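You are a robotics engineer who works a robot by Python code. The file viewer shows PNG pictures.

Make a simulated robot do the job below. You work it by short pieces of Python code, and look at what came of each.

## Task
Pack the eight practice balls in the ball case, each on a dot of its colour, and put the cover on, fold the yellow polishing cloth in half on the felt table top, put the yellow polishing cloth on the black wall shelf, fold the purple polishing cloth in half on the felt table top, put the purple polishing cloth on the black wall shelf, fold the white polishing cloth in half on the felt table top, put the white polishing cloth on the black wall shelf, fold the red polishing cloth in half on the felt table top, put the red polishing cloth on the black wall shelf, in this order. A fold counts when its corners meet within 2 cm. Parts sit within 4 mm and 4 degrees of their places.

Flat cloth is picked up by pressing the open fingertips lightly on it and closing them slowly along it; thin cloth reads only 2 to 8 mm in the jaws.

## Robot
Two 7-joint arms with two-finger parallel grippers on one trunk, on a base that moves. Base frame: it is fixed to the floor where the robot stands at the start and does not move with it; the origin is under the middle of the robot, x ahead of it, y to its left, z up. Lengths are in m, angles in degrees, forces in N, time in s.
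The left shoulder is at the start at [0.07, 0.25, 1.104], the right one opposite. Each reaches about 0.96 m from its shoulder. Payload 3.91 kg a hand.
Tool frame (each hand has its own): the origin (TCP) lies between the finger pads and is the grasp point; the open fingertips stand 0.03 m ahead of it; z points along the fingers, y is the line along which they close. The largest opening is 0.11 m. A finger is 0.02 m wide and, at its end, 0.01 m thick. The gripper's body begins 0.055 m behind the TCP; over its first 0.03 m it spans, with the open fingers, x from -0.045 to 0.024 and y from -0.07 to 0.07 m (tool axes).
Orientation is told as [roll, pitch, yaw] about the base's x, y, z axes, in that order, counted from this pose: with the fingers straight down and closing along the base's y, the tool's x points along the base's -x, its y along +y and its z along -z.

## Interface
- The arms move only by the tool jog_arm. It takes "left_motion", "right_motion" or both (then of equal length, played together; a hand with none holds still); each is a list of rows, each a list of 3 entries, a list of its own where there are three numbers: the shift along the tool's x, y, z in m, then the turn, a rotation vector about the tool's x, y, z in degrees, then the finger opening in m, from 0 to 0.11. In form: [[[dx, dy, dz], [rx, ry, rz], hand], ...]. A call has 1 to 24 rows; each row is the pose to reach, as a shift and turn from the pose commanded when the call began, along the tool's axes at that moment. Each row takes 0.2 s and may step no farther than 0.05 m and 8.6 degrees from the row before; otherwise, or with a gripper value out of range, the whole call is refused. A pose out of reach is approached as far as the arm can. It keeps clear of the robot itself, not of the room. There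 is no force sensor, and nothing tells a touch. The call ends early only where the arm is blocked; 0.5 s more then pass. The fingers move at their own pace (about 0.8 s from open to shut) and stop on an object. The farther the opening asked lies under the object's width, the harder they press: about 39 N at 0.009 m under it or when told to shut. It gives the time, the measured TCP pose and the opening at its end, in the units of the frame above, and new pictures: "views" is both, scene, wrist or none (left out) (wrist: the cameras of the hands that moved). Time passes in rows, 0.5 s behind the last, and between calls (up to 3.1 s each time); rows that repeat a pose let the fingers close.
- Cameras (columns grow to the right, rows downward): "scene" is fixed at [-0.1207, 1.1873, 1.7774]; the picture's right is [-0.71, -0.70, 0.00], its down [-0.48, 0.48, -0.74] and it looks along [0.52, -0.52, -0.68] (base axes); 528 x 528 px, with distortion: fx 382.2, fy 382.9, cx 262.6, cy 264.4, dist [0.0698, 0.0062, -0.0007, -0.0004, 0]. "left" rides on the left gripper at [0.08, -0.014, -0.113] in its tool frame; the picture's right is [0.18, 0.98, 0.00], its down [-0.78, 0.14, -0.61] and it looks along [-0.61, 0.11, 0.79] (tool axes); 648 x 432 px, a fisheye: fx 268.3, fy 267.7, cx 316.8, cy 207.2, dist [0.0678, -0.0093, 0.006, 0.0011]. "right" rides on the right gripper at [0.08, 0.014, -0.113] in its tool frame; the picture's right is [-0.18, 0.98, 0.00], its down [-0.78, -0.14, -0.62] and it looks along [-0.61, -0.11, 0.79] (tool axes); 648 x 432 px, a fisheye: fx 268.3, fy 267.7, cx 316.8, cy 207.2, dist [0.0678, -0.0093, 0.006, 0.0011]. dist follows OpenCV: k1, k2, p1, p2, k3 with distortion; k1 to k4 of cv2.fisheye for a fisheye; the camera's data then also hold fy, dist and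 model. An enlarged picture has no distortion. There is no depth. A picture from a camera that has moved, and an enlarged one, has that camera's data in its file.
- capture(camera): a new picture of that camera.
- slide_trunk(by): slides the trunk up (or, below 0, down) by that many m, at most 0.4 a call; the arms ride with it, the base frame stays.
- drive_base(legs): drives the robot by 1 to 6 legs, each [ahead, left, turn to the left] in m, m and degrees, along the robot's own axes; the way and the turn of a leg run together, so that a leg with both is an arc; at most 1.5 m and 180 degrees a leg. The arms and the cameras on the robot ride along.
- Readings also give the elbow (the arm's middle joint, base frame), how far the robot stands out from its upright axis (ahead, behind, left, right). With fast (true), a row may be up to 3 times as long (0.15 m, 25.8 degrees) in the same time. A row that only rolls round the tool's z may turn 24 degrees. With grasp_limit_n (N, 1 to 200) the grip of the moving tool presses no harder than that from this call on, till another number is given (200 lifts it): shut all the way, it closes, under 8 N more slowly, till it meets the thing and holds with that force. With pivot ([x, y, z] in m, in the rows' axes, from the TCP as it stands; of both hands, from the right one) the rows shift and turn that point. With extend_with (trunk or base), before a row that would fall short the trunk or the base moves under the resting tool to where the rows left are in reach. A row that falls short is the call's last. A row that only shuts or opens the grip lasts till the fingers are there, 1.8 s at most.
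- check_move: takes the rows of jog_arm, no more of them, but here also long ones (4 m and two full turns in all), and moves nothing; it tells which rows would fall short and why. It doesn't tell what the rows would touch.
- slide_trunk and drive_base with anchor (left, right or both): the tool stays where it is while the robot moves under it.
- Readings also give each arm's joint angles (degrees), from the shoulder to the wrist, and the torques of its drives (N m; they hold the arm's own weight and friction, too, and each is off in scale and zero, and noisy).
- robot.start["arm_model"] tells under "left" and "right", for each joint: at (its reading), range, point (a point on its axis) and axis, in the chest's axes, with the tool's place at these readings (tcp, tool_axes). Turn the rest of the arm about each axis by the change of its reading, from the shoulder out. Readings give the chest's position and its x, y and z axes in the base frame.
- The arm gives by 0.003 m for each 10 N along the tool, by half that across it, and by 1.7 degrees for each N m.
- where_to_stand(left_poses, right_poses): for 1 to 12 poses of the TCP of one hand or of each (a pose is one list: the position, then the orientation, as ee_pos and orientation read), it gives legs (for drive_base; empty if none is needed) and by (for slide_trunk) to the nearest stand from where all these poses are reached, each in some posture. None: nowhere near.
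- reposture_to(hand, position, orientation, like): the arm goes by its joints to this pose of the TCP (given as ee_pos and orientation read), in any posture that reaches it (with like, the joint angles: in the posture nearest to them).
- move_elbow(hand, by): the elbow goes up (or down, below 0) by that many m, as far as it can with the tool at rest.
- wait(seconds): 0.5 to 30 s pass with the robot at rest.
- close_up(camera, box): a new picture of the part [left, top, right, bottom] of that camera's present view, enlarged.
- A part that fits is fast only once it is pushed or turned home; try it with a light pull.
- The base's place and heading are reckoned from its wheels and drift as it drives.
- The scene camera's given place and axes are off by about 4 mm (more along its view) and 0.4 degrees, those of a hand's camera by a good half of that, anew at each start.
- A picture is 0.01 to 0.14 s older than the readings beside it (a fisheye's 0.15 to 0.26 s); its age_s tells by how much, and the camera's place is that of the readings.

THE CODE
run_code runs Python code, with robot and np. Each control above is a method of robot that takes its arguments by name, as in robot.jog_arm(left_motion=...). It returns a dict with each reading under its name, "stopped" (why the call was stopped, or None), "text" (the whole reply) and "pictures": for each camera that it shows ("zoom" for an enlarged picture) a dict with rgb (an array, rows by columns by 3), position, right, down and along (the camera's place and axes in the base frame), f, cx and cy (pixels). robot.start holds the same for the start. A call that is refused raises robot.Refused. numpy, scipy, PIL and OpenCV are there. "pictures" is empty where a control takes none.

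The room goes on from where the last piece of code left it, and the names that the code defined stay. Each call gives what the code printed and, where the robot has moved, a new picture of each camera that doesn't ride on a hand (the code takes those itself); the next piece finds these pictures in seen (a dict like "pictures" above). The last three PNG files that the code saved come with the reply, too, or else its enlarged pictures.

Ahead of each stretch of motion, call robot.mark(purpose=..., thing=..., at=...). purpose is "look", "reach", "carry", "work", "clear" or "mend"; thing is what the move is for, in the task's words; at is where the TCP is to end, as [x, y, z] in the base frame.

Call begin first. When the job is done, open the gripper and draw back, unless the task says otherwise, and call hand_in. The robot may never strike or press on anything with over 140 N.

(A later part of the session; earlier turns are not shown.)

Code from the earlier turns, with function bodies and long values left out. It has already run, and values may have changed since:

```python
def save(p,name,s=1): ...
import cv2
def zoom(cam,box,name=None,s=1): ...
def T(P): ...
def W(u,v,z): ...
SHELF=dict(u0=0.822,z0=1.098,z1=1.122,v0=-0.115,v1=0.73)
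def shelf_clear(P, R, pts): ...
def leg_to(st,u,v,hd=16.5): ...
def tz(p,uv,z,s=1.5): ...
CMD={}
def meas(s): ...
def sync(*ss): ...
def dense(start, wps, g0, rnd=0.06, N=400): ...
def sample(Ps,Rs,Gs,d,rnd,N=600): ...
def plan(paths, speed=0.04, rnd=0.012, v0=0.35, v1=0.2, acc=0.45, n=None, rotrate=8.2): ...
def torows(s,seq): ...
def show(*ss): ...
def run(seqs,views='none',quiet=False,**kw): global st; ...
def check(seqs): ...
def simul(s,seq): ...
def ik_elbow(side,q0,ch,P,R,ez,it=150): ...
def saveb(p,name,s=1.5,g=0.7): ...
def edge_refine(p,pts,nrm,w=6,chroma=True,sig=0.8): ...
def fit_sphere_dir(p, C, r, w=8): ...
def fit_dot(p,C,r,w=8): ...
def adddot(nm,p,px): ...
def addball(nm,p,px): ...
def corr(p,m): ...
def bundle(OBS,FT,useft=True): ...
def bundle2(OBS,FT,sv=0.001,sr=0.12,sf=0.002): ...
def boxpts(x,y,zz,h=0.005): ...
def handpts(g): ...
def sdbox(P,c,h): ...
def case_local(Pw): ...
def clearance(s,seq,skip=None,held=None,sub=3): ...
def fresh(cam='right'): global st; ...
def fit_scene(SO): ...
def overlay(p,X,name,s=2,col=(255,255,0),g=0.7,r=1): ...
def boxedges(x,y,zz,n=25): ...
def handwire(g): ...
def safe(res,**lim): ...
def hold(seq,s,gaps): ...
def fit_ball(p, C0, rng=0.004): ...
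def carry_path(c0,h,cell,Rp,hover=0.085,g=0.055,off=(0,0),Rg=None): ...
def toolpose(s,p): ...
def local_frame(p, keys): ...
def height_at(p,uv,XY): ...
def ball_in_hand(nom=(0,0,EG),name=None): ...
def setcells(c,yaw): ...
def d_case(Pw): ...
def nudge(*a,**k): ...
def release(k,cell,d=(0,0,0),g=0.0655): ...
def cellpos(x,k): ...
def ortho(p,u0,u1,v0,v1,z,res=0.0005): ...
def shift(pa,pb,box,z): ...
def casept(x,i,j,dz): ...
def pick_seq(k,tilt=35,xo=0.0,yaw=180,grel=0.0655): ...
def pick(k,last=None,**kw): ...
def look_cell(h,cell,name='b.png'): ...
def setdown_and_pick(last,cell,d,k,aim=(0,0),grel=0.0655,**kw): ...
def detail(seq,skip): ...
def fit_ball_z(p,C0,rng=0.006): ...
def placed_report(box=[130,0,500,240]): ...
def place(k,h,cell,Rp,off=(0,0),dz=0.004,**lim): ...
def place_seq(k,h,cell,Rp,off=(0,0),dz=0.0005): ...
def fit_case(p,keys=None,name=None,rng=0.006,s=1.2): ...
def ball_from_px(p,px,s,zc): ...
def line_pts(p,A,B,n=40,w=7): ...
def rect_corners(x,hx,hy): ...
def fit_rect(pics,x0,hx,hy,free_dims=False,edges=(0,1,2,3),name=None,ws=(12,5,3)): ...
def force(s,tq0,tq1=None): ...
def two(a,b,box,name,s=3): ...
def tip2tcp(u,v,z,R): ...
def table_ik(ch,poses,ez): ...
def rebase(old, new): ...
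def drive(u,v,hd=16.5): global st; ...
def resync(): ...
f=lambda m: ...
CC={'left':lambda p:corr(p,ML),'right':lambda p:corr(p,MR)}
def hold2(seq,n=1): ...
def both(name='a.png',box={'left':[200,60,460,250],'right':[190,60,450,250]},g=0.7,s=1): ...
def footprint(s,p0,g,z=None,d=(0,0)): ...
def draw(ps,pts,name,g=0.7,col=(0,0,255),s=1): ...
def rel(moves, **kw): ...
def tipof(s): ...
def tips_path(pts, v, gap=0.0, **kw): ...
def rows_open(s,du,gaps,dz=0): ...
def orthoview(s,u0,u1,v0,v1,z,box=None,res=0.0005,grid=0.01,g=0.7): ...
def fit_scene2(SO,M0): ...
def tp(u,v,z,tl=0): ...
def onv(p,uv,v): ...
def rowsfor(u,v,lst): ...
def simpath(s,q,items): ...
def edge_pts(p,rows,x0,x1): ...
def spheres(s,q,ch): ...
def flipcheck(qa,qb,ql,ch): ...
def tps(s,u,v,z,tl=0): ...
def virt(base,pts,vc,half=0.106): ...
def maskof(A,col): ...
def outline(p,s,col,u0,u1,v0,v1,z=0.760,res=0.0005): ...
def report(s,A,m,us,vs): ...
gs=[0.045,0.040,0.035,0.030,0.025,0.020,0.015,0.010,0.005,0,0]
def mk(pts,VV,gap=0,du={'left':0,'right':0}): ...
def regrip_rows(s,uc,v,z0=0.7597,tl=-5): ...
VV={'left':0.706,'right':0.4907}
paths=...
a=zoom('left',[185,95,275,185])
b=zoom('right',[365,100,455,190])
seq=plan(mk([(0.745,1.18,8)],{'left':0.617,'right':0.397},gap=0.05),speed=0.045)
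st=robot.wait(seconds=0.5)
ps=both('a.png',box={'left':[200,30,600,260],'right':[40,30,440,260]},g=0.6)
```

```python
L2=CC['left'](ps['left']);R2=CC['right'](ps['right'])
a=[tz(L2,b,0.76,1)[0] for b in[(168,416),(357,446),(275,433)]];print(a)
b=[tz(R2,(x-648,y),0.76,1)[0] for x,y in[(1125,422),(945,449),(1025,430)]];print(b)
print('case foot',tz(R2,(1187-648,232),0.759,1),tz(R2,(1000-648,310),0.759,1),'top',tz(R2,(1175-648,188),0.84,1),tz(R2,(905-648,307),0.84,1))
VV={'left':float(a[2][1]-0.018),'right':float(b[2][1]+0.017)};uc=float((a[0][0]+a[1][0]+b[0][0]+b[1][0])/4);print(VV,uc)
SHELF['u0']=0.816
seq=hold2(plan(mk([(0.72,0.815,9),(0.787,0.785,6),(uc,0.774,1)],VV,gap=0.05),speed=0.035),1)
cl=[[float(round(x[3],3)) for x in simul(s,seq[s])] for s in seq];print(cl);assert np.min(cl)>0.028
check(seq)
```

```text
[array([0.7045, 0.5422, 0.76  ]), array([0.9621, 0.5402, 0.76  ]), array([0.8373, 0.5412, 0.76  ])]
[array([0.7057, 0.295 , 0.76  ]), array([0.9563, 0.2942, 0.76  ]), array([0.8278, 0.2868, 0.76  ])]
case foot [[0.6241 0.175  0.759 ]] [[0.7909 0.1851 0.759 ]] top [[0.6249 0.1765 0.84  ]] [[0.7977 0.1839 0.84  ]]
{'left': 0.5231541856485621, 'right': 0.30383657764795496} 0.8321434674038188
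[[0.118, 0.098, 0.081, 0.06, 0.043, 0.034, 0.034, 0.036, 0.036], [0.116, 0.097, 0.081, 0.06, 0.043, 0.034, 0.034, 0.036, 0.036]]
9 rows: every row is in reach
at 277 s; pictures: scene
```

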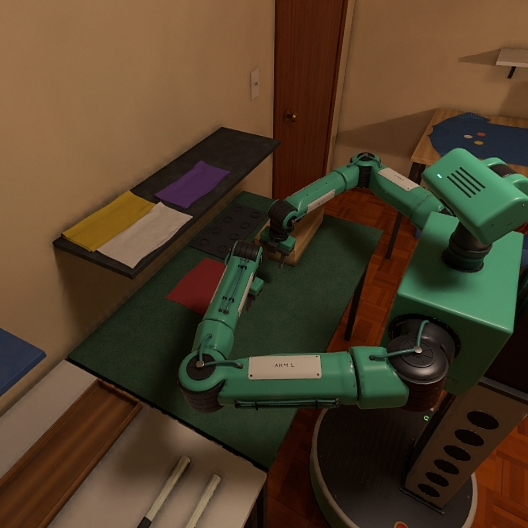

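```python
run(seq)
ps={s:zoom(s,[100,40,540,230]) for s in('left','right')}
ims=[]
for s,(v0,v1) in(('left',(0.49,0.56)),('right',(0.27,0.34))):
    A,m,us,vs=outline(ps[s],s,'red',0.68,0.98,v0,v1);B=(255*(A/255.)**0.6).astype(np.uint8);B[m^cv2.erode(m.astype(np.uint8),np.ones((3,3))).astype(bool)]=255;ims.append(B)
    try: report(s,A,m,us,vs)
    except Exception as e: print(e)
save({'rgb':np.hstack(ims)},'a.png',1.5)
```

```text
left t 278.8 uvz [0.8312 0.5219 0.8034] err mm [-0.5 -1.2 -0.6] deg 0.2 gap 0.0498 q [78.3, 10.7, -86.9, 51.3, 79.4, -82.7, -49.2] elbow [0.532 0.746 1.04 ] chest z 1.121
right t 278.8 uvz [0.8316 0.3047 0.8056] err mm [-0.   0.8  1.6] deg 0.17 gap 0.0498 q [80.3, 17.8, -91.3, 56.4, -96.0, 80.4, 129.2] elbow [0.528 0.086 1.057] chest z 1.121
left side edge [(np.float64(0.718), np.float64(0.5425)), (np.float64(0.773), np.float64(0.5405)), (np.float64(0.803), np.float64(0.541)), (np.float64(0.833), np.float64(0.54)), (np.float64(0.863), np.float64(0.538)), (np.float64(0.893), np.float64(0.5365)), (np.float64(0.948), np.float64(0.5405))]
  in 0.008 near 0.7080 far 0.9590 mid 0.8335 len 0.2510
  in 0.017 near 0.7095 far 0.9590 mid 0.8343 len 0.2495
  in 0.027 near 0.7115 far 0.9595 mid 0.8355 len 0.2480
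right side edge [(np.float64(0.719), np.float64(0.296)), (np.float64(0.774), np.float64(0.2945)), (np.float64(0.804), np.float64(0.291)), (np.float64(0.834), np.float64(0.2875)), (np.float64(0.864), np.float64(0.2865)), (np.float64(0.894), np.float64(0.289)), (np.float64(0.949), np.float64(0.292))]
  in 0.008 near 0.7095 far 0.9595 mid 0.8345 len 0.2500
  in 0.017 near 0.7090 far 0.9590 mid 0.8340 len 0.2500
  in 0.027 near 0.7100 far 0.9580 mid 0.8340 len 0.2480
at 279 s; pictures: scene, a.png
```

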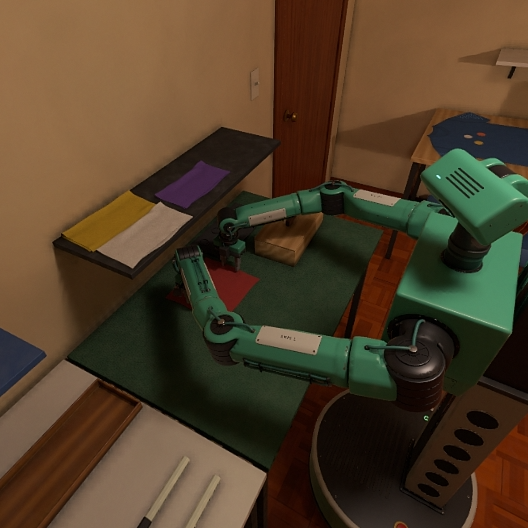

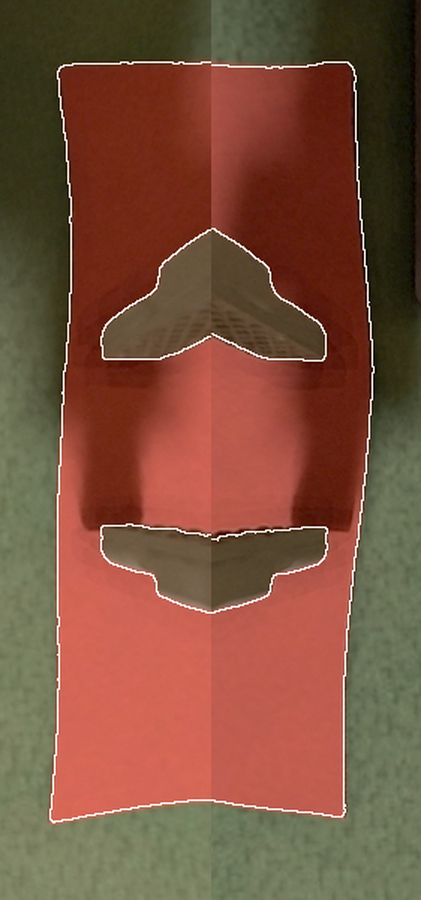

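```python
G={'left':(0.834,0.5235,0.7592),'right':(0.834,0.3045,0.7582)}
TQ={s:np.array(st[s+'_joint torques']) for s in G}
seq={s:[(*tps(s,u,v,z,0),0.05) for z in(z0+0.008,z0+0.003,z0,z0)] for s,(u,v,z0) in G.items()}
run(seq)
for s in seq: force(s,TQ[s]);P,R=meas(s);print(T(P+R[:,2]*0.03))
```

```text
left t 279.7 uvz [0.8354 0.5225 0.7921] err mm [ 1.4 -1.   2.9] deg 0.22 gap 0.0498 q [77.4, 9.3, -86.7, 47.6, 79.6, -82.4, -51.4] elbow [0.534 0.736 1.035] chest z 1.1222
right t 279.7 uvz [0.8333 0.3027 0.7916] err mm [-0.7 -1.8  3.4] deg 0.1 gap 0.0498 q [79.3, 16.1, -91.4, 52.6, -95.7, 80.1, 127.2] elbow [0.528 0.1   1.05 ] chest z 1.1222
left dtq [-3.81 -1.16 -1.51 -0.49  0.21 -0.09 -0.11] F(uvz) [-0.7  1.6  6. ]
[[0.8354 0.5227 0.7621]]
right dtq [-2.94 -2.21 -1.04  0.06  0.36 -0.21 -0.07] F(uvz) [-1.7 -3.   5.3]
[[0.8332 0.3027 0.7616]]
at 280 s; pictures: scene
```

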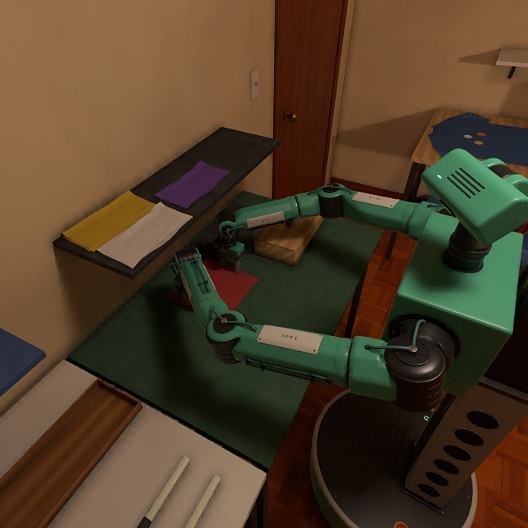

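```python
robot.mark(purpose='work',thing='red polishing cloth',at=list(W(0.735,0.523,0.795)))
rel({'left':[((0,0,0),g) for g in gs],'right':[((0,0,0),g) for g in gs]})
ps=both('a.png',box={'left':[110,40,530,230],'right':[110,40,530,230]},g=0.55)
pz=both('b.png',box={'left':[260,100,370,210],'right':[265,100,375,210]},g=0.5)
```

```text
left t 284.1 uvz [0.8348 0.5222 0.792 ] err mm [ 0.8 -1.3  2.8] deg 0.3 gap 0.0025 q [77.4, 9.4, -86.7, 48.0, 79.5, -82.3, -51.0] elbow [0.532 0.739 1.035] chest z 1.1219
right t 284.1 uvz [0.8338 0.3041 0.792 ] err mm [-0.2 -0.4  3.8] deg 0.14 gap 0.0023 q [79.3, 16.0, -91.5, 52.7, -95.8, 80.1, 127.4] elbow [0.528 0.099 1.05 ] chest z 1.1219
at 284 s; pictures: scene, a.png, b.png
```

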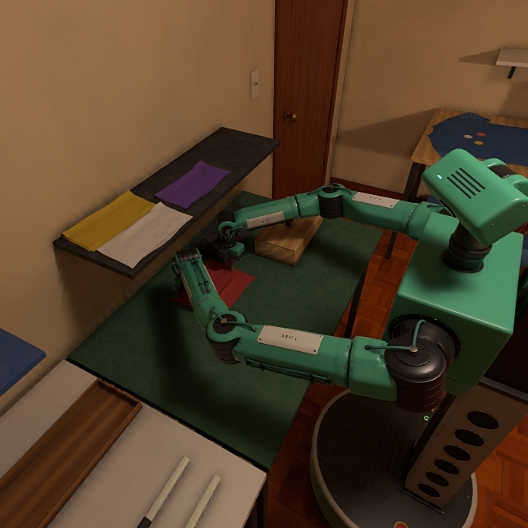

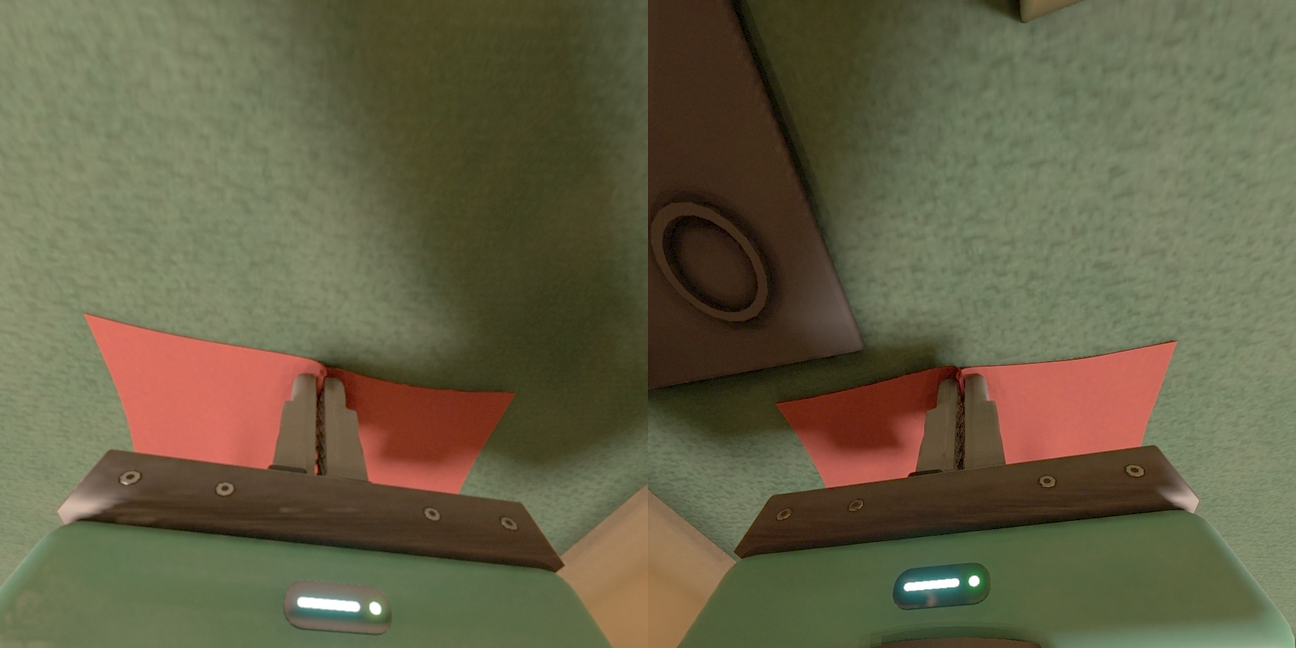

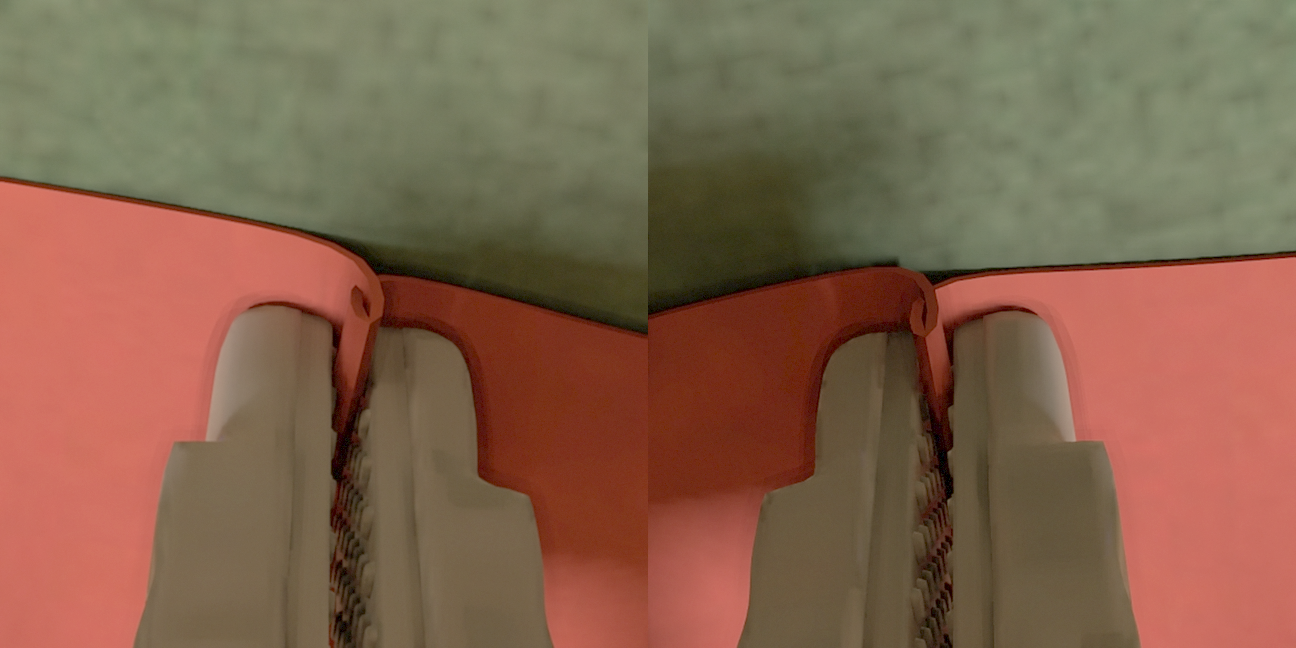

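```python
CMD['right']=(CMD['right'][0]+W(0,0,0.0008),CMD['right'][1])
VV={'left':0.5232,'right':0.3045}
seq=hold2(plan(mk([(0.829,0.773,7),(0.81,0.803,19),(0.768,0.848,23),(0.703,0.884,15),(0.588,0.893,0)],VV),speed=0.03,rotrate=6),1)
cl=[[float(round(x[3],3)) for x in simul(s,seq[s])] for s in seq];print(cl);assert np.min(cl)>0.028
check(seq)
run(seq)
ps=both('a.png',box={'left':[240,50,400,210],'right':[240,50,400,210]},g=0.55)
```

```text
[[0.045, 0.038, 0.04, 0.051, 0.062, 0.076, 0.085, 0.089, 0.103, 0.121, 0.138, 0.15, 0.157, 0.157], [0.045, 0.038, 0.04, 0.051, 0.062, 0.076, 0.085, 0.089, 0.103, 0.121, 0.138, 0.15, 0.157, 0.157]]
14 rows: every row is in reach
left t 287.1 uvz [0.5879 0.523  0.9228] err mm [-0.1 -0.2 -0.2] deg 0.32 gap 0.0025 q [85.0, 31.3, -85.1, 111.0, 86.3, -93.6, -10.7] elbow [0.496 0.883 1.091] chest z 1.1222
right t 287.1 uvz [0.5891 0.3061 0.9221] err mm [ 1.1  1.6 -0.9] deg 0.4 gap 0.0023 q [90.1, 39.3, -91.2, 114.1, -90.8, 88.7, 164.9] elbow [ 0.466 -0.048  1.123] chest z 1.1222
at 287 s; pictures: scene, a.png
```

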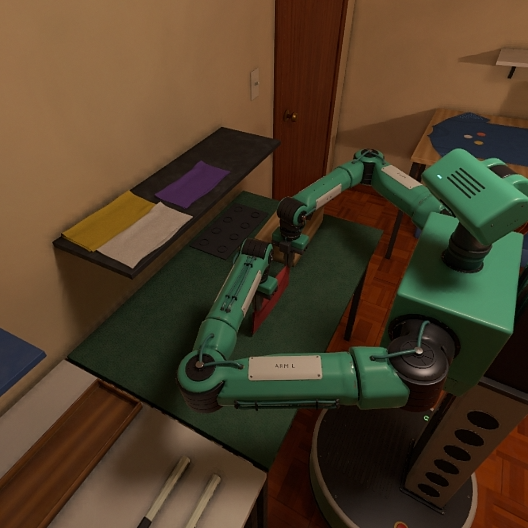

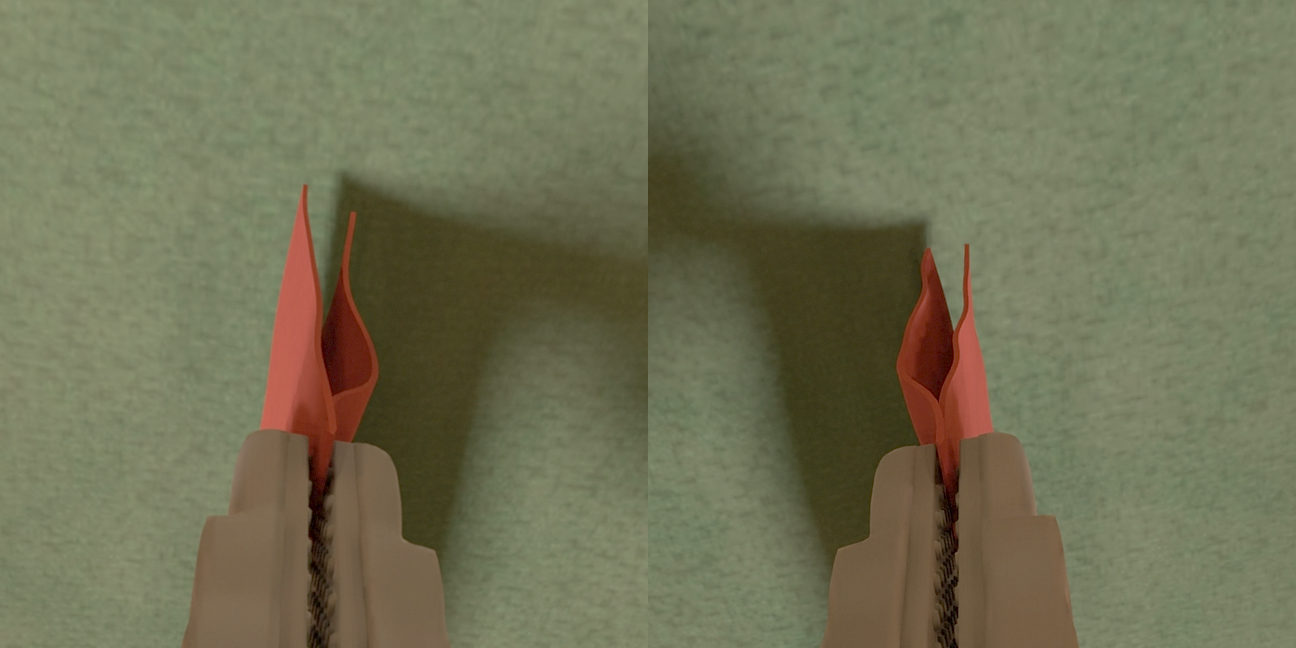

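```python
lay=[(0.613,0.877,0),(0.646,0.866,0),(0.683,0.845,0),(0.714,0.812,-1),(0.732,0.78,-3),(0.738,0.7652,-4)]
seq=hold2(plan(mk(lay,VV),speed=0.024),1)
cl=[[float(round(x[3],3)) for x in simul(s,seq[s]+[(*tps(s,0.738,VV[s],0.7955,-4),0)])] for s in seq];print(cl);assert np.min(cl)>0.028
run(seq)
robot.mark(purpose='clear',thing='red polishing cloth',at=list(W(0.74,0.523,0.825)))
m=[((0,0,0),0.008),((0,0,0),0.016),((0,0,0.002),0.0205),((0,0,0.014),0.0205),((0,0,0.028),0.0205),((0,0,0.030),0.0205),((0,0,0.030),0.0205)]
rel({'left':m,'right':m})
ps=both('a.png',box={'left':[140,60,400,233],'right':[235,60,495,233]},g=0.55)
a=zoom('left',[175,80,265,170]);b=zoom('right',[375,95,465,185]);c=zoom('left',[280,90,370,180]);d=zoom('right',[275,90,365,180])
saveb({'rgb':np.vstack([np.hstack([a['rgb'],b['rgb']]),np.hstack([c['rgb'],d['rgb']])])},'b.png',1,0.5)
```

```text
[[0.149, 0.131, 0.111, 0.091, 0.074, 0.061, 0.053, 0.05, 0.053, 0.058, 0.062, 0.062, 0.036], [0.15, 0.131, 0.111, 0.091, 0.074, 0.061, 0.053, 0.05, 0.053, 0.058, 0.062, 0.062, 0.036]]
left t 291.7 uvz [0.7425 0.5227 0.795 ] err mm [ 2.4 -0.5 -0.1] deg 0.14 gap 0.0025 q [77.2, 19.7, -89.6, 73.1, 82.6, -85.2, -36.6] elbow [0.518 0.806 1.041] chest z 1.1214
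right t 291.7 uvz [0.739  0.3049 0.7959] err mm [-1.1  0.4  0.8] deg 0.37 gap 0.0023 q [80.6, 26.3, -94.9, 77.0, -93.5, 81.3, 141.2] elbow [0.506 0.032 1.059] chest z 1.1214
left t 293.9 uvz [0.7419 0.5249 0.8244] err mm [ 1.8  1.7 -0.7] deg 0.36 gap 0.0201 q [79.1, 20.2, -88.1, 74.3, 83.8, -87.8, -36.1] elbow [0.518 0.813 1.05 ] chest z 1.1214
right t 293.9 uvz [0.7407 0.3036 0.8258] err mm [ 0.6 -0.9  0.7] deg 0.25 gap 0.0203 q [82.6, 26.9, -93.9, 78.1, -91.9, 83.9, 141.4] elbow [0.507 0.029 1.076] chest z 1.1214
at 294 s; pictures: scene, a.png, b.png
```

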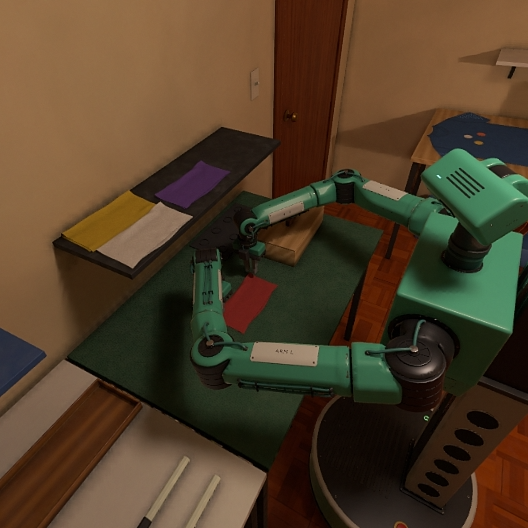

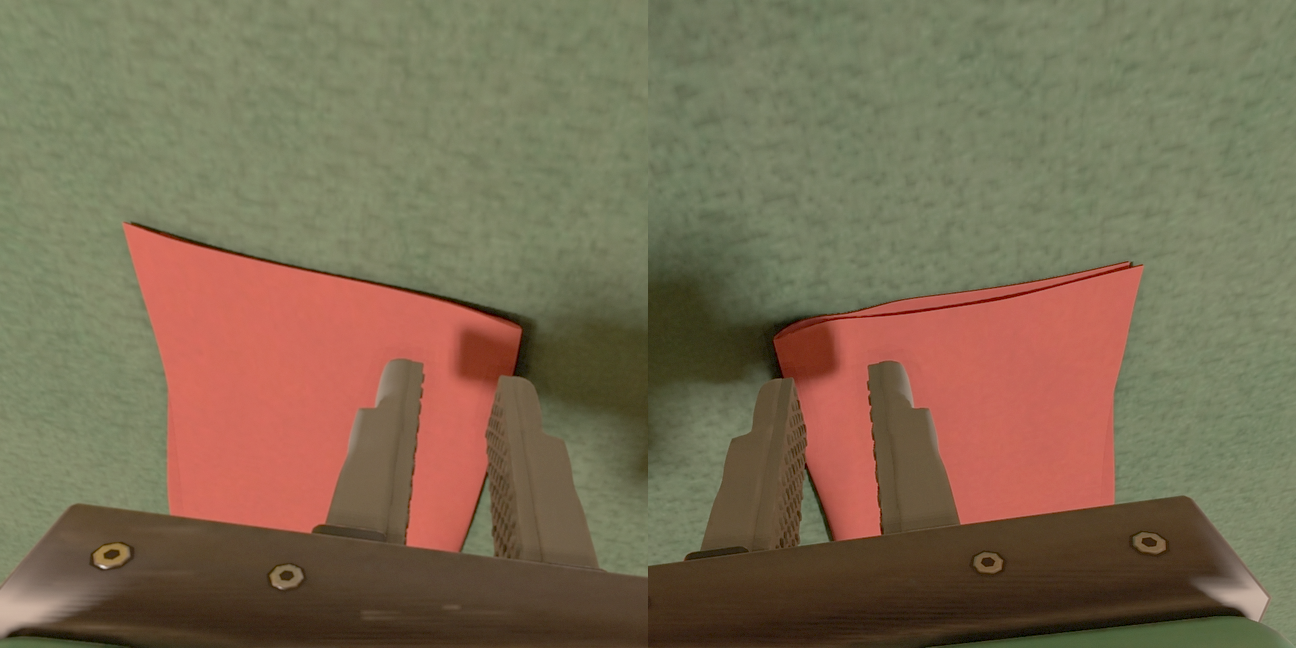

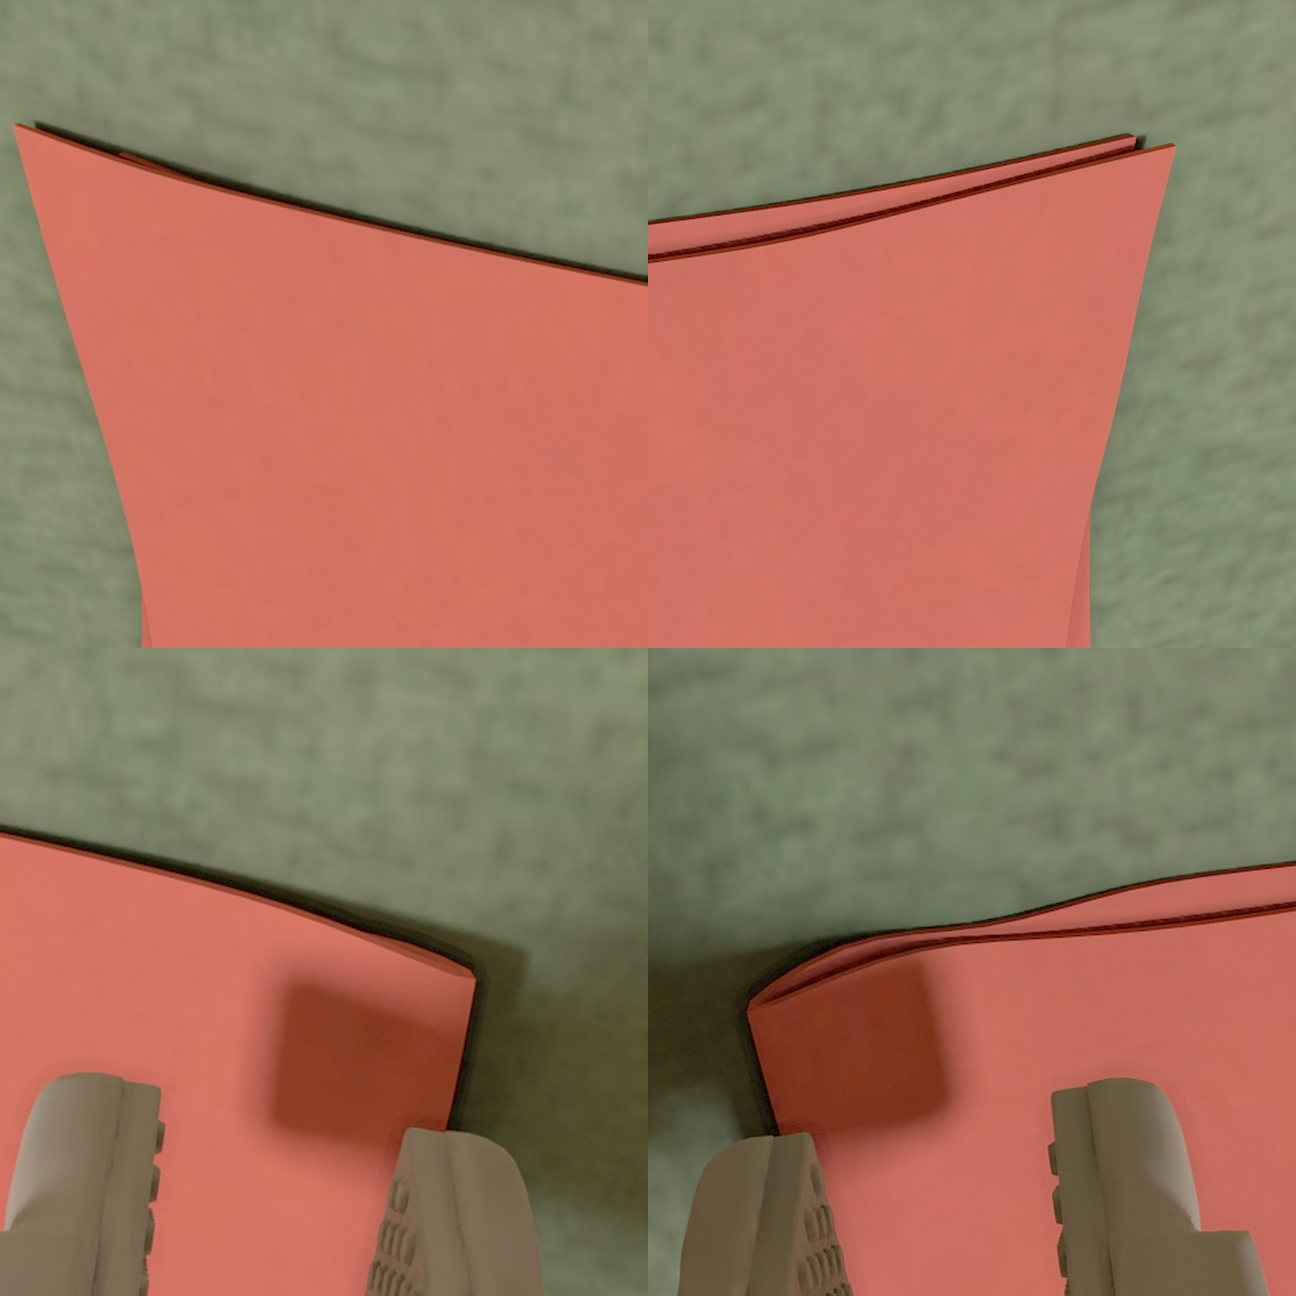

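```python
L2=CC['left'](ps['left']);R2=CC['right'](ps['right'])
cl_=tz(L2,(514,376),0.768,1)[0];cr_=tz(R2,(785-648,378),0.768,1)[0];print(cl_,cr_)
robot.mark(purpose='reach',thing='red polishing cloth',at=list(W(0.741,0.523,0.79)))
assert 0.750<cl_[0]<0.760 and 0.750<cr_[0]<0.760
seq={'left':regrip_rows('left',cl_[0]-0.0017,0.5225,z0=0.7598),'right':regrip_rows('right',cr_[0]-0.0004,0.3065,z0=0.7596)}
run(seq)
pz=both('b.png',box={'left':[260,100,370,210],'right':[265,100,375,210]},g=0.5)
```

```text
[0.7567 0.5223 0.768 ] [0.7543 0.3064 0.768 ]
left t 297.0 uvz [0.7413 0.5216 0.7912] err mm [-0.3 -0.9  1.2] deg 0.35 gap 0.0028 q [76.3, 19.1, -88.5, 71.7, 82.3, -86.2, -37.5] elbow [0.518 0.803 1.032] chest z 1.1214
right t 297.0 uvz [0.7389 0.3067 0.7911] err mm [-1.6  0.2  1.3] deg 0.2 gap 0.0024 q [80.0, 25.3, -94.7, 75.2, -93.0, 82.2, 140.5] elbow [0.511 0.038 1.054] chest z 1.1214
at 297 s; pictures: scene, b.png
```

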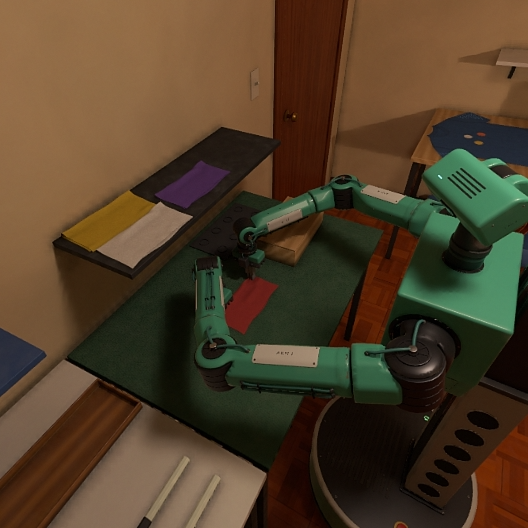

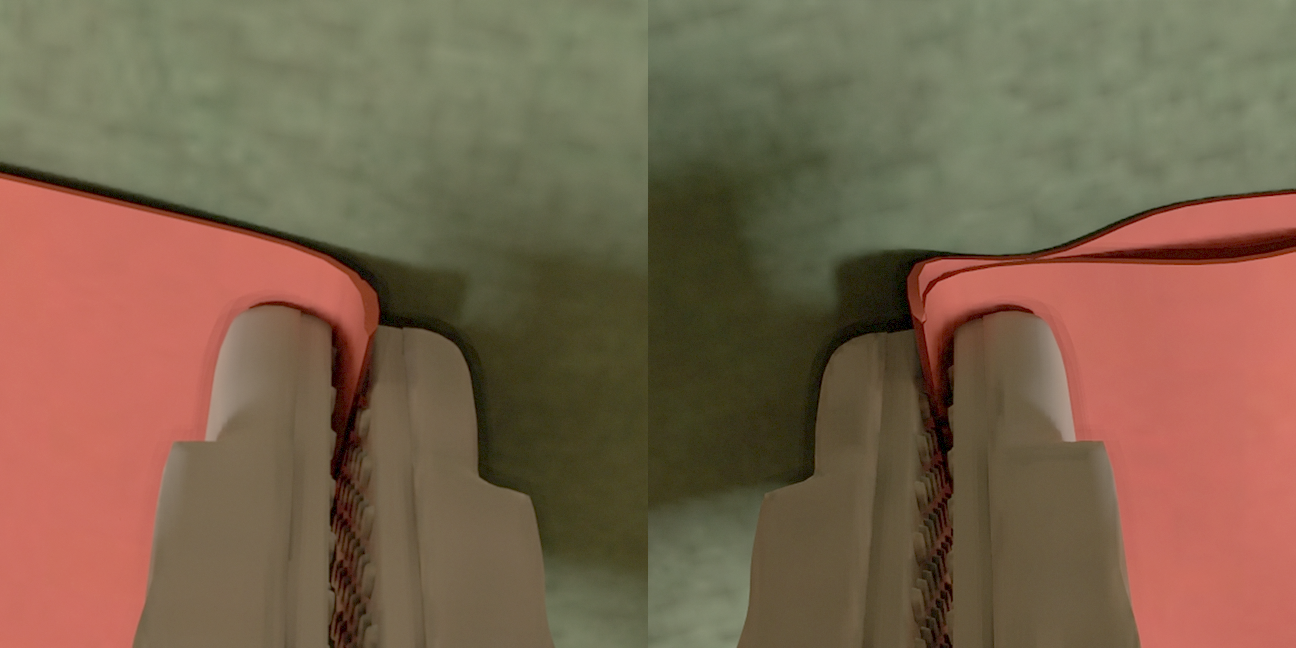

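```python
robot.mark(purpose='carry',thing='red polishing cloth',at=list(W(0.972,0.172,1.156)))
VV={'left':0.5222,'right':0.3067}
seq=plan(mk([(0.73,0.795,-1),(0.692,0.848,5),(0.655,0.888,8),(0.638,0.905,8)],VV),speed=0.032)
cl=[[float(round(x[3],3)) for x in simul(s,seq[s])] for s in seq];print(cl);assert np.min(cl)>0.03
check(seq);run(seq)
st=robot.slide_trunk(by=0.305);print(st['stopped'])
drive(0.19,0.10)
show('left','right')
ps=both('a.png',box={'left':[100,0,560,300],'right':[80,0,540,300]},g=0.6)
p0=robot.capture(camera='right')['pictures']['right'];saveb(p0,'b.png',2,0.6)
```

```text
[[0.056, 0.05, 0.06, 0.078, 0.101, 0.113, 0.117, 0.12], [0.056, 0.05, 0.06, 0.078, 0.101, 0.113, 0.117, 0.12]]
8 rows: every row is in reach
left t 299.1 uvz [0.634  0.5225 0.9332] err mm [ 0.2  0.3 -1.5] deg 0.14 gap 0.0028 q [86.5, 30.6, -85.5, 107.4, 79.9, -91.7, -14.0] elbow [0.497 0.878 1.104] chest z 1.1223
right t 299.1 uvz [0.6322 0.3067 0.9333] err mm [-1.6 -0.  -1.4] deg 0.3 gap 0.0024 q [91.7, 38.2, -91.7, 110.8, -97.0, 86.3, 163.1] elbow [ 0.473 -0.042  1.131] chest z 1.1223
None
None [[0.1982 0.0931 0.    ]] 17.2
left t 306.7 uvz [0.7572 0.1829 1.2403] err mm [0.8 0.3 0.6] deg 0.05 gap 0.0028 q [87.0, 30.6, -85.8, 107.5, 80.3, -91.4, -13.8] elbow [0.616 0.536 1.408] chest z 1.4259
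right t 306.7 uvz [ 0.7552 -0.032   1.2388] err mm [-0.2  0.5  0.2] deg 0.07 gap 0.0024 q [92.0, 38.3, -91.9, 111.1, -96.8, 86.2, 163.2] elbow [ 0.597 -0.384  1.438] chest z 1.4259
at 307 s; pictures: scene, a.png, b.png
```

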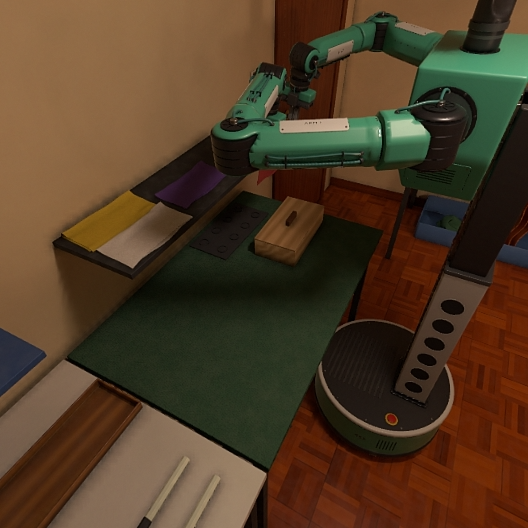

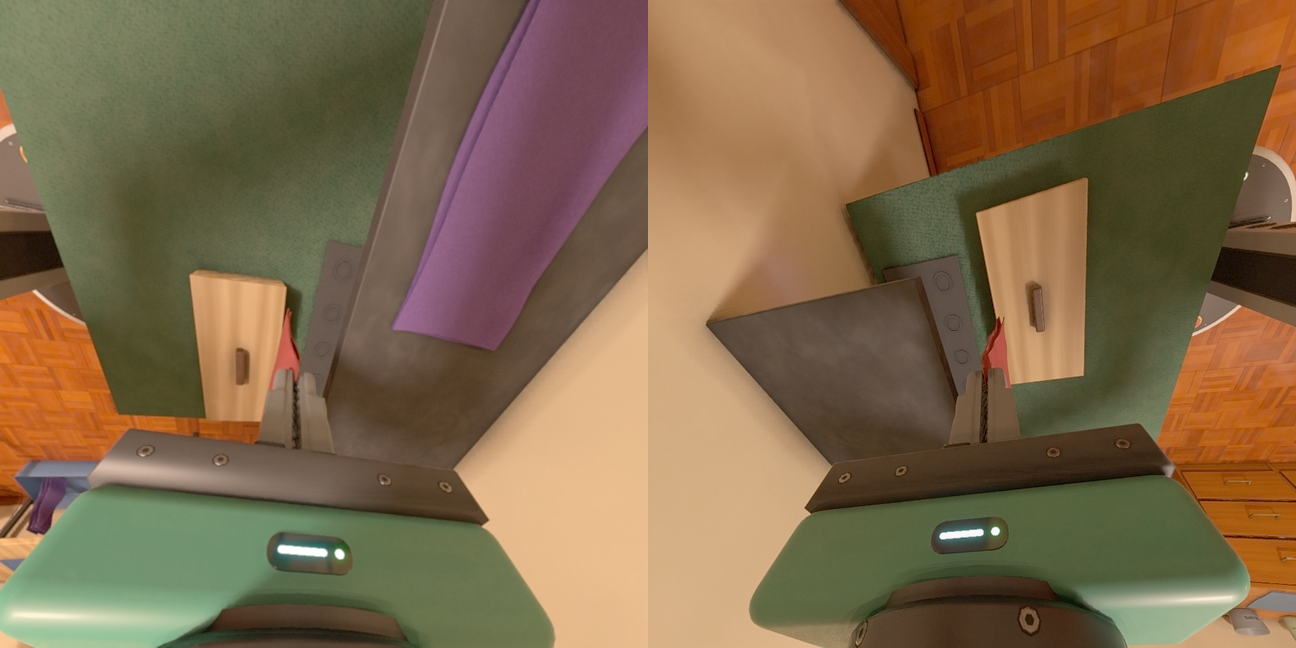

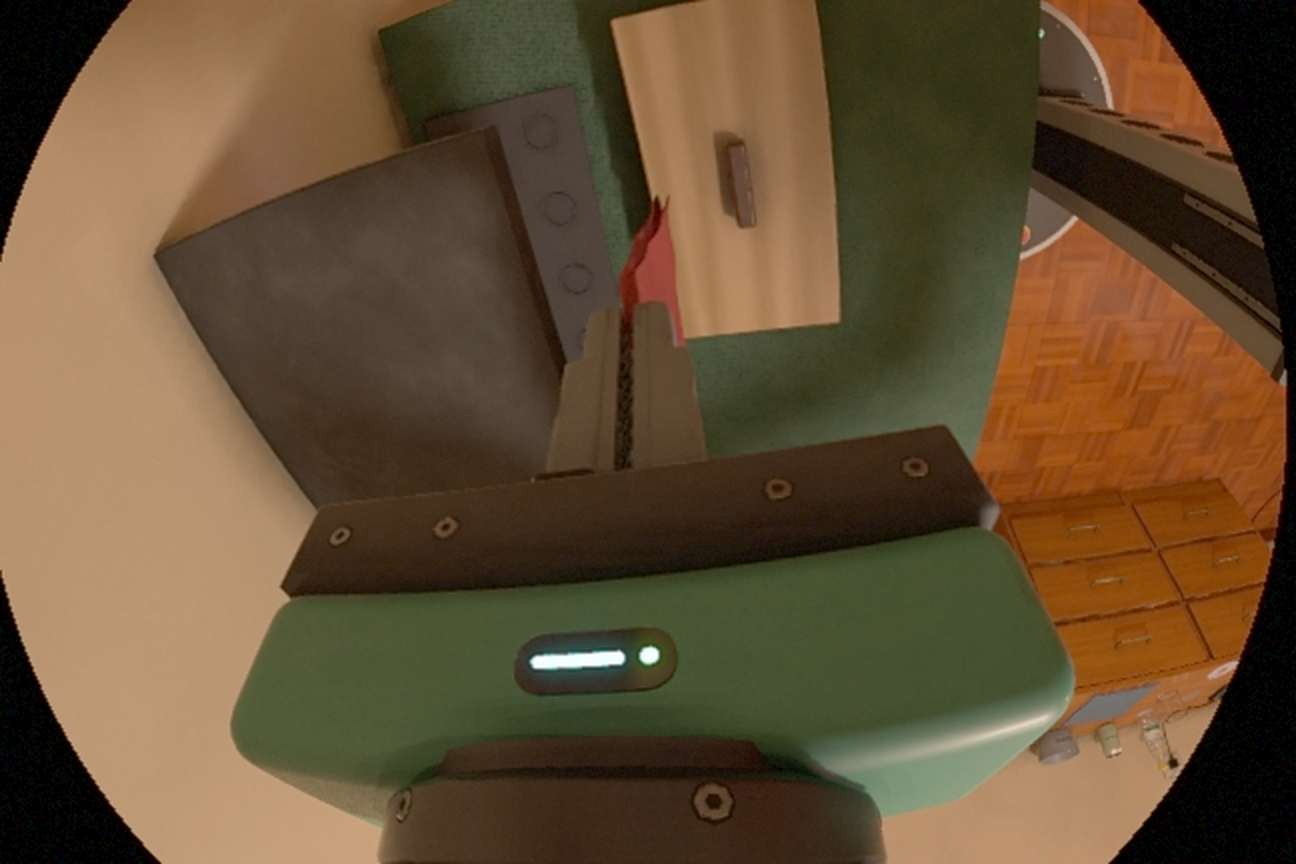

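```python
L2=CC['left'](ps['left']);R2=CC['right'](ps['right'])
print('purple',tz(L2,(393,329),1.121,1),tz(L2,(495,350),1.128,1),'front',tz(L2,(443,0),1.119,1),tz(L2,(338,380),1.119,1))
print('shelf FR',tz(R2,(913-648,280),1.119,1),'BR',tz(R2,(707-648,324),1.119,1),'front',tz(R2,(950-648,395),1.119,1))
```

```text
purple [[0.8704 0.2055 1.121 ]] [[0.9962 0.2029 1.128 ]] front [[0.8184 0.3721 1.119 ]] [[0.8322 0.1418 1.119 ]]
shelf FR [[ 0.8306 -0.0913  1.119 ]] BR [[ 1.0905 -0.0864  1.119 ]] front [[0.8304 0.0315 1.119 ]]
at 307 s; pictures: none, as the robot has not moved
```

```python
VV={'left':0.163,'right':-0.052}
paths={s:[(*tps(s,u,v+dv,z,tl),0) for u,dv,z,tl in[(0.80,0.003,1.206,7),(0.835,0,1.201,7),(0.888,0,1.186,6),(0.937,0,1.16,5),(0.968,0,1.137,5),(0.982,0,1.1256,5)]] for s,v in VV.items()}
seq=hold2(plan(paths,speed=0.026),1)
check(seq);run(seq)
robot.mark(purpose='clear',thing='red polishing cloth',at=list(W(0.955,0.163,1.21)))
seq={s:[(*tps(s,u,v,z,5),g) for u,z,g in[(0.982,1.1256,0.008),(0.982,1.1262,0.016),(0.982,1.129,0.021),(0.98,1.142,0.024),(0.973,1.162,0.03),(0.961,1.178,0.036),(0.958,1.181,0.04),(0.958,1.181,0.04)]] for s,v in VV.items()}
run(seq)
ps=both('a.png',box={'left':[160,50,420,223],'right':[215,50,475,223]},g=0.55)
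a=zoom('left',[175,85,265,175]);b=zoom('right',[375,100,465,190])
saveb({'rgb':np.hstack([a['rgb'],b['rgb']])},'b.png',1,0.5)
```

```text
13 rows: every row is in reach
left t 309.8 uvz [0.9778 0.1636 1.1537] err mm [-1.5  0.6 -1.8] deg 0.14 gap 0.0028 q [82.2, 8.0, -86.7, 48.7, 79.4, -82.5, -49.8] elbow [0.658 0.385 1.37 ] chest z 1.4259
right t 309.8 uvz [ 0.9805 -0.0533  1.1563] err mm [ 1.2 -1.3  0.8] deg 0.14 gap 0.0024 q [84.6, 19.2, -91.8, 55.9, -95.5, 80.0, 128.0] elbow [ 0.654 -0.262  1.389] chest z 1.4259
left t 316.9 uvz [0.9529 0.1626 1.2109] err mm [-2.5 -0.4  0. ] deg 0.25 gap 0.0404 q [86.3, 11.9, -86.3, 58.5, 81.4, -87.0, -44.3] elbow [0.657 0.412 1.402] chest z 1.4262
right t 316.9 uvz [ 0.9567 -0.0545  1.2106] err mm [ 1.3 -2.5 -0.3] deg 0.22 gap 0.0397 q [88.6, 23.3, -90.7, 65.4, -94.4, 84.3, 133.0] elbow [ 0.644 -0.289  1.416] chest z 1.4262
at 317 s; pictures: scene, a.png, b.png
```

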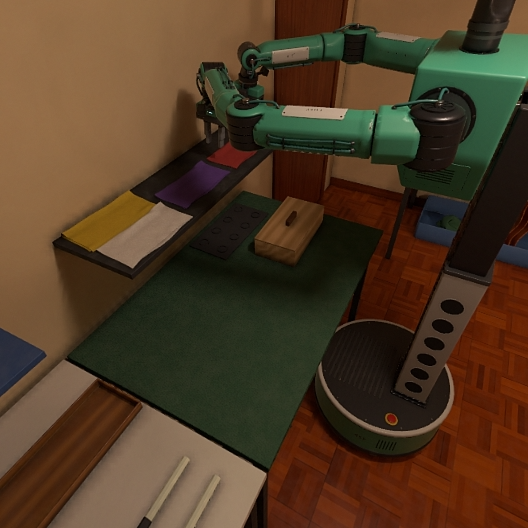

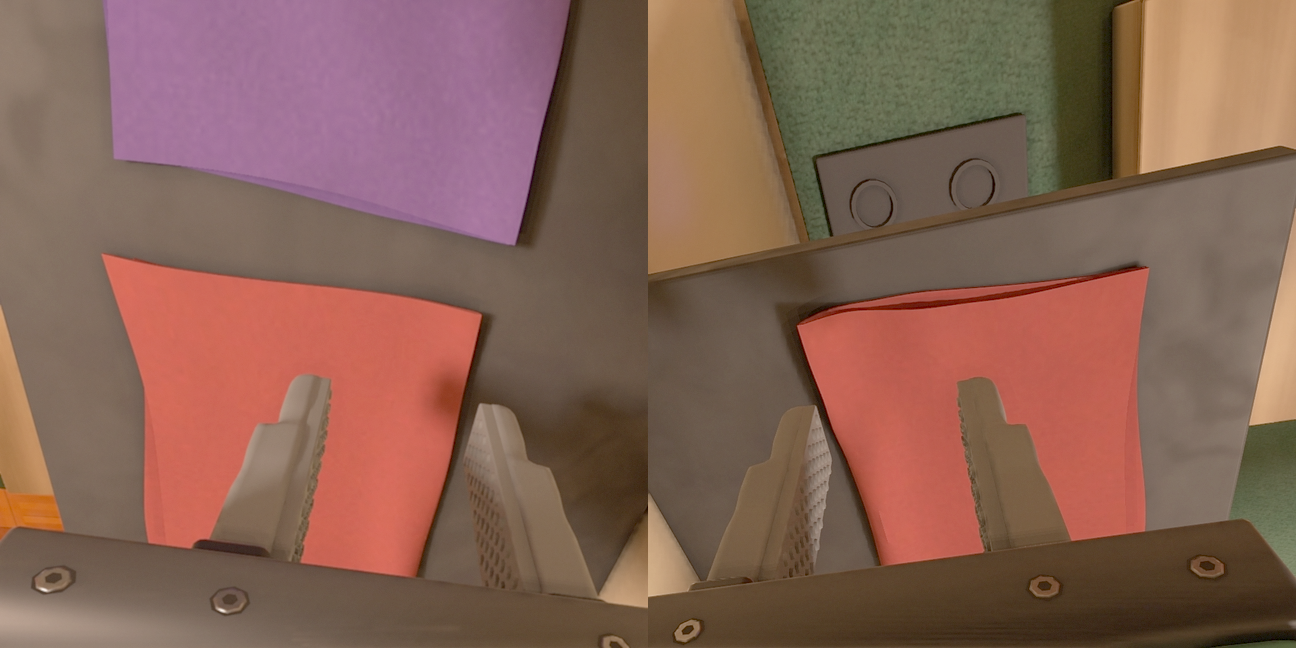

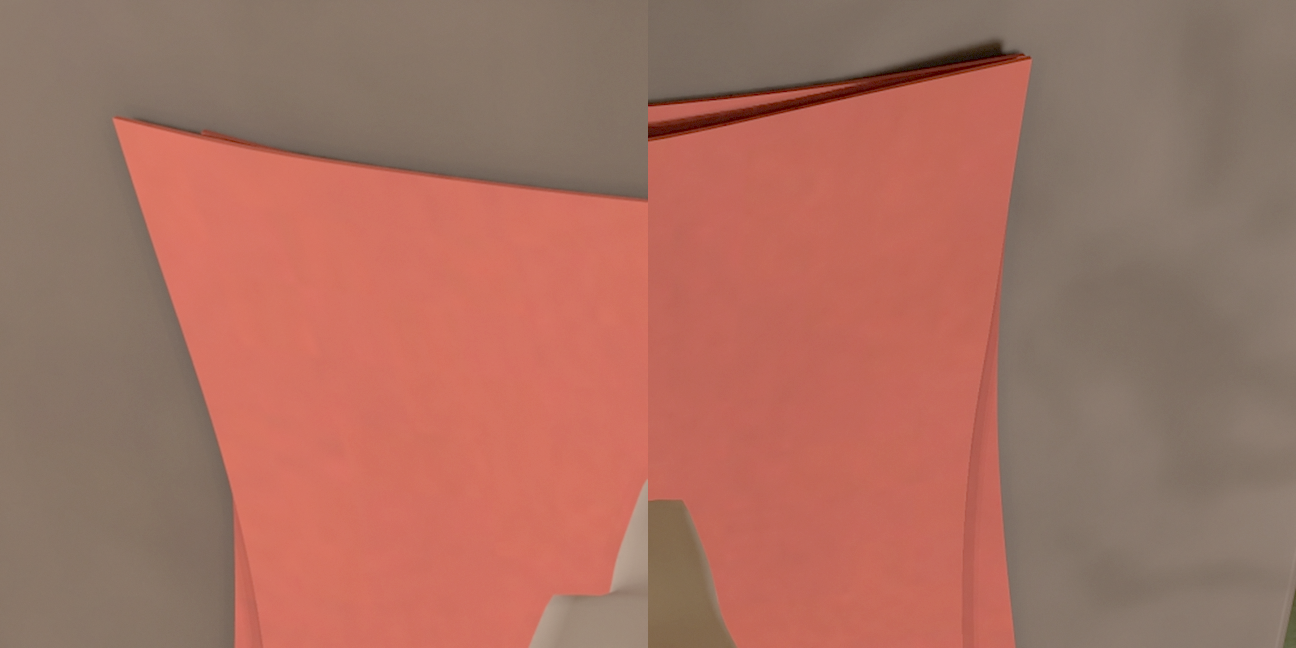

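```python
robot.mark(purpose='clear',thing='red polishing cloth',at=list(W(0.735,0.185,1.25)))
seq=hold2(plan(mk([(0.87,1.21,7),(0.74,1.22,8)],{'left':0.185,'right':-0.052},gap=0.08),speed=0.045),1)
run(seq)
pS=zoom('scene',[45,175,205,290]);saveb(pS,'a.png',2,0.6)
pS2=zoom('scene',[150,120,330,275]);saveb(pS2,'b.png',2,0.6)
a=zoom('left',[170,70,340,240]);b=zoom('right',[270,30,450,210]);saveb({'rgb':np.hstack([a['rgb'],b['rgb']])},'c.png',1,0.65)
```

```text
left t 318.8 uvz [0.7352 0.1829 1.2489] err mm [-0.6 -2.1 -0.8] deg 0.25 gap 0.0803 q [87.3, 31.6, -84.7, 111.2, 81.0, -92.7, -11.7] elbow [0.611 0.543 1.409] chest z 1.4258
right t 318.8 uvz [ 0.7373 -0.0529  1.2521] err mm [ 1.5 -0.9  2.4] deg 0.24 gap 0.08 q [92.8, 41.9, -90.7, 115.2, -95.7, 88.1, 164.1] elbow [ 0.585 -0.403  1.442] chest z 1.4258
at 319 s; pictures: scene, a.png, b.png, c.png
```

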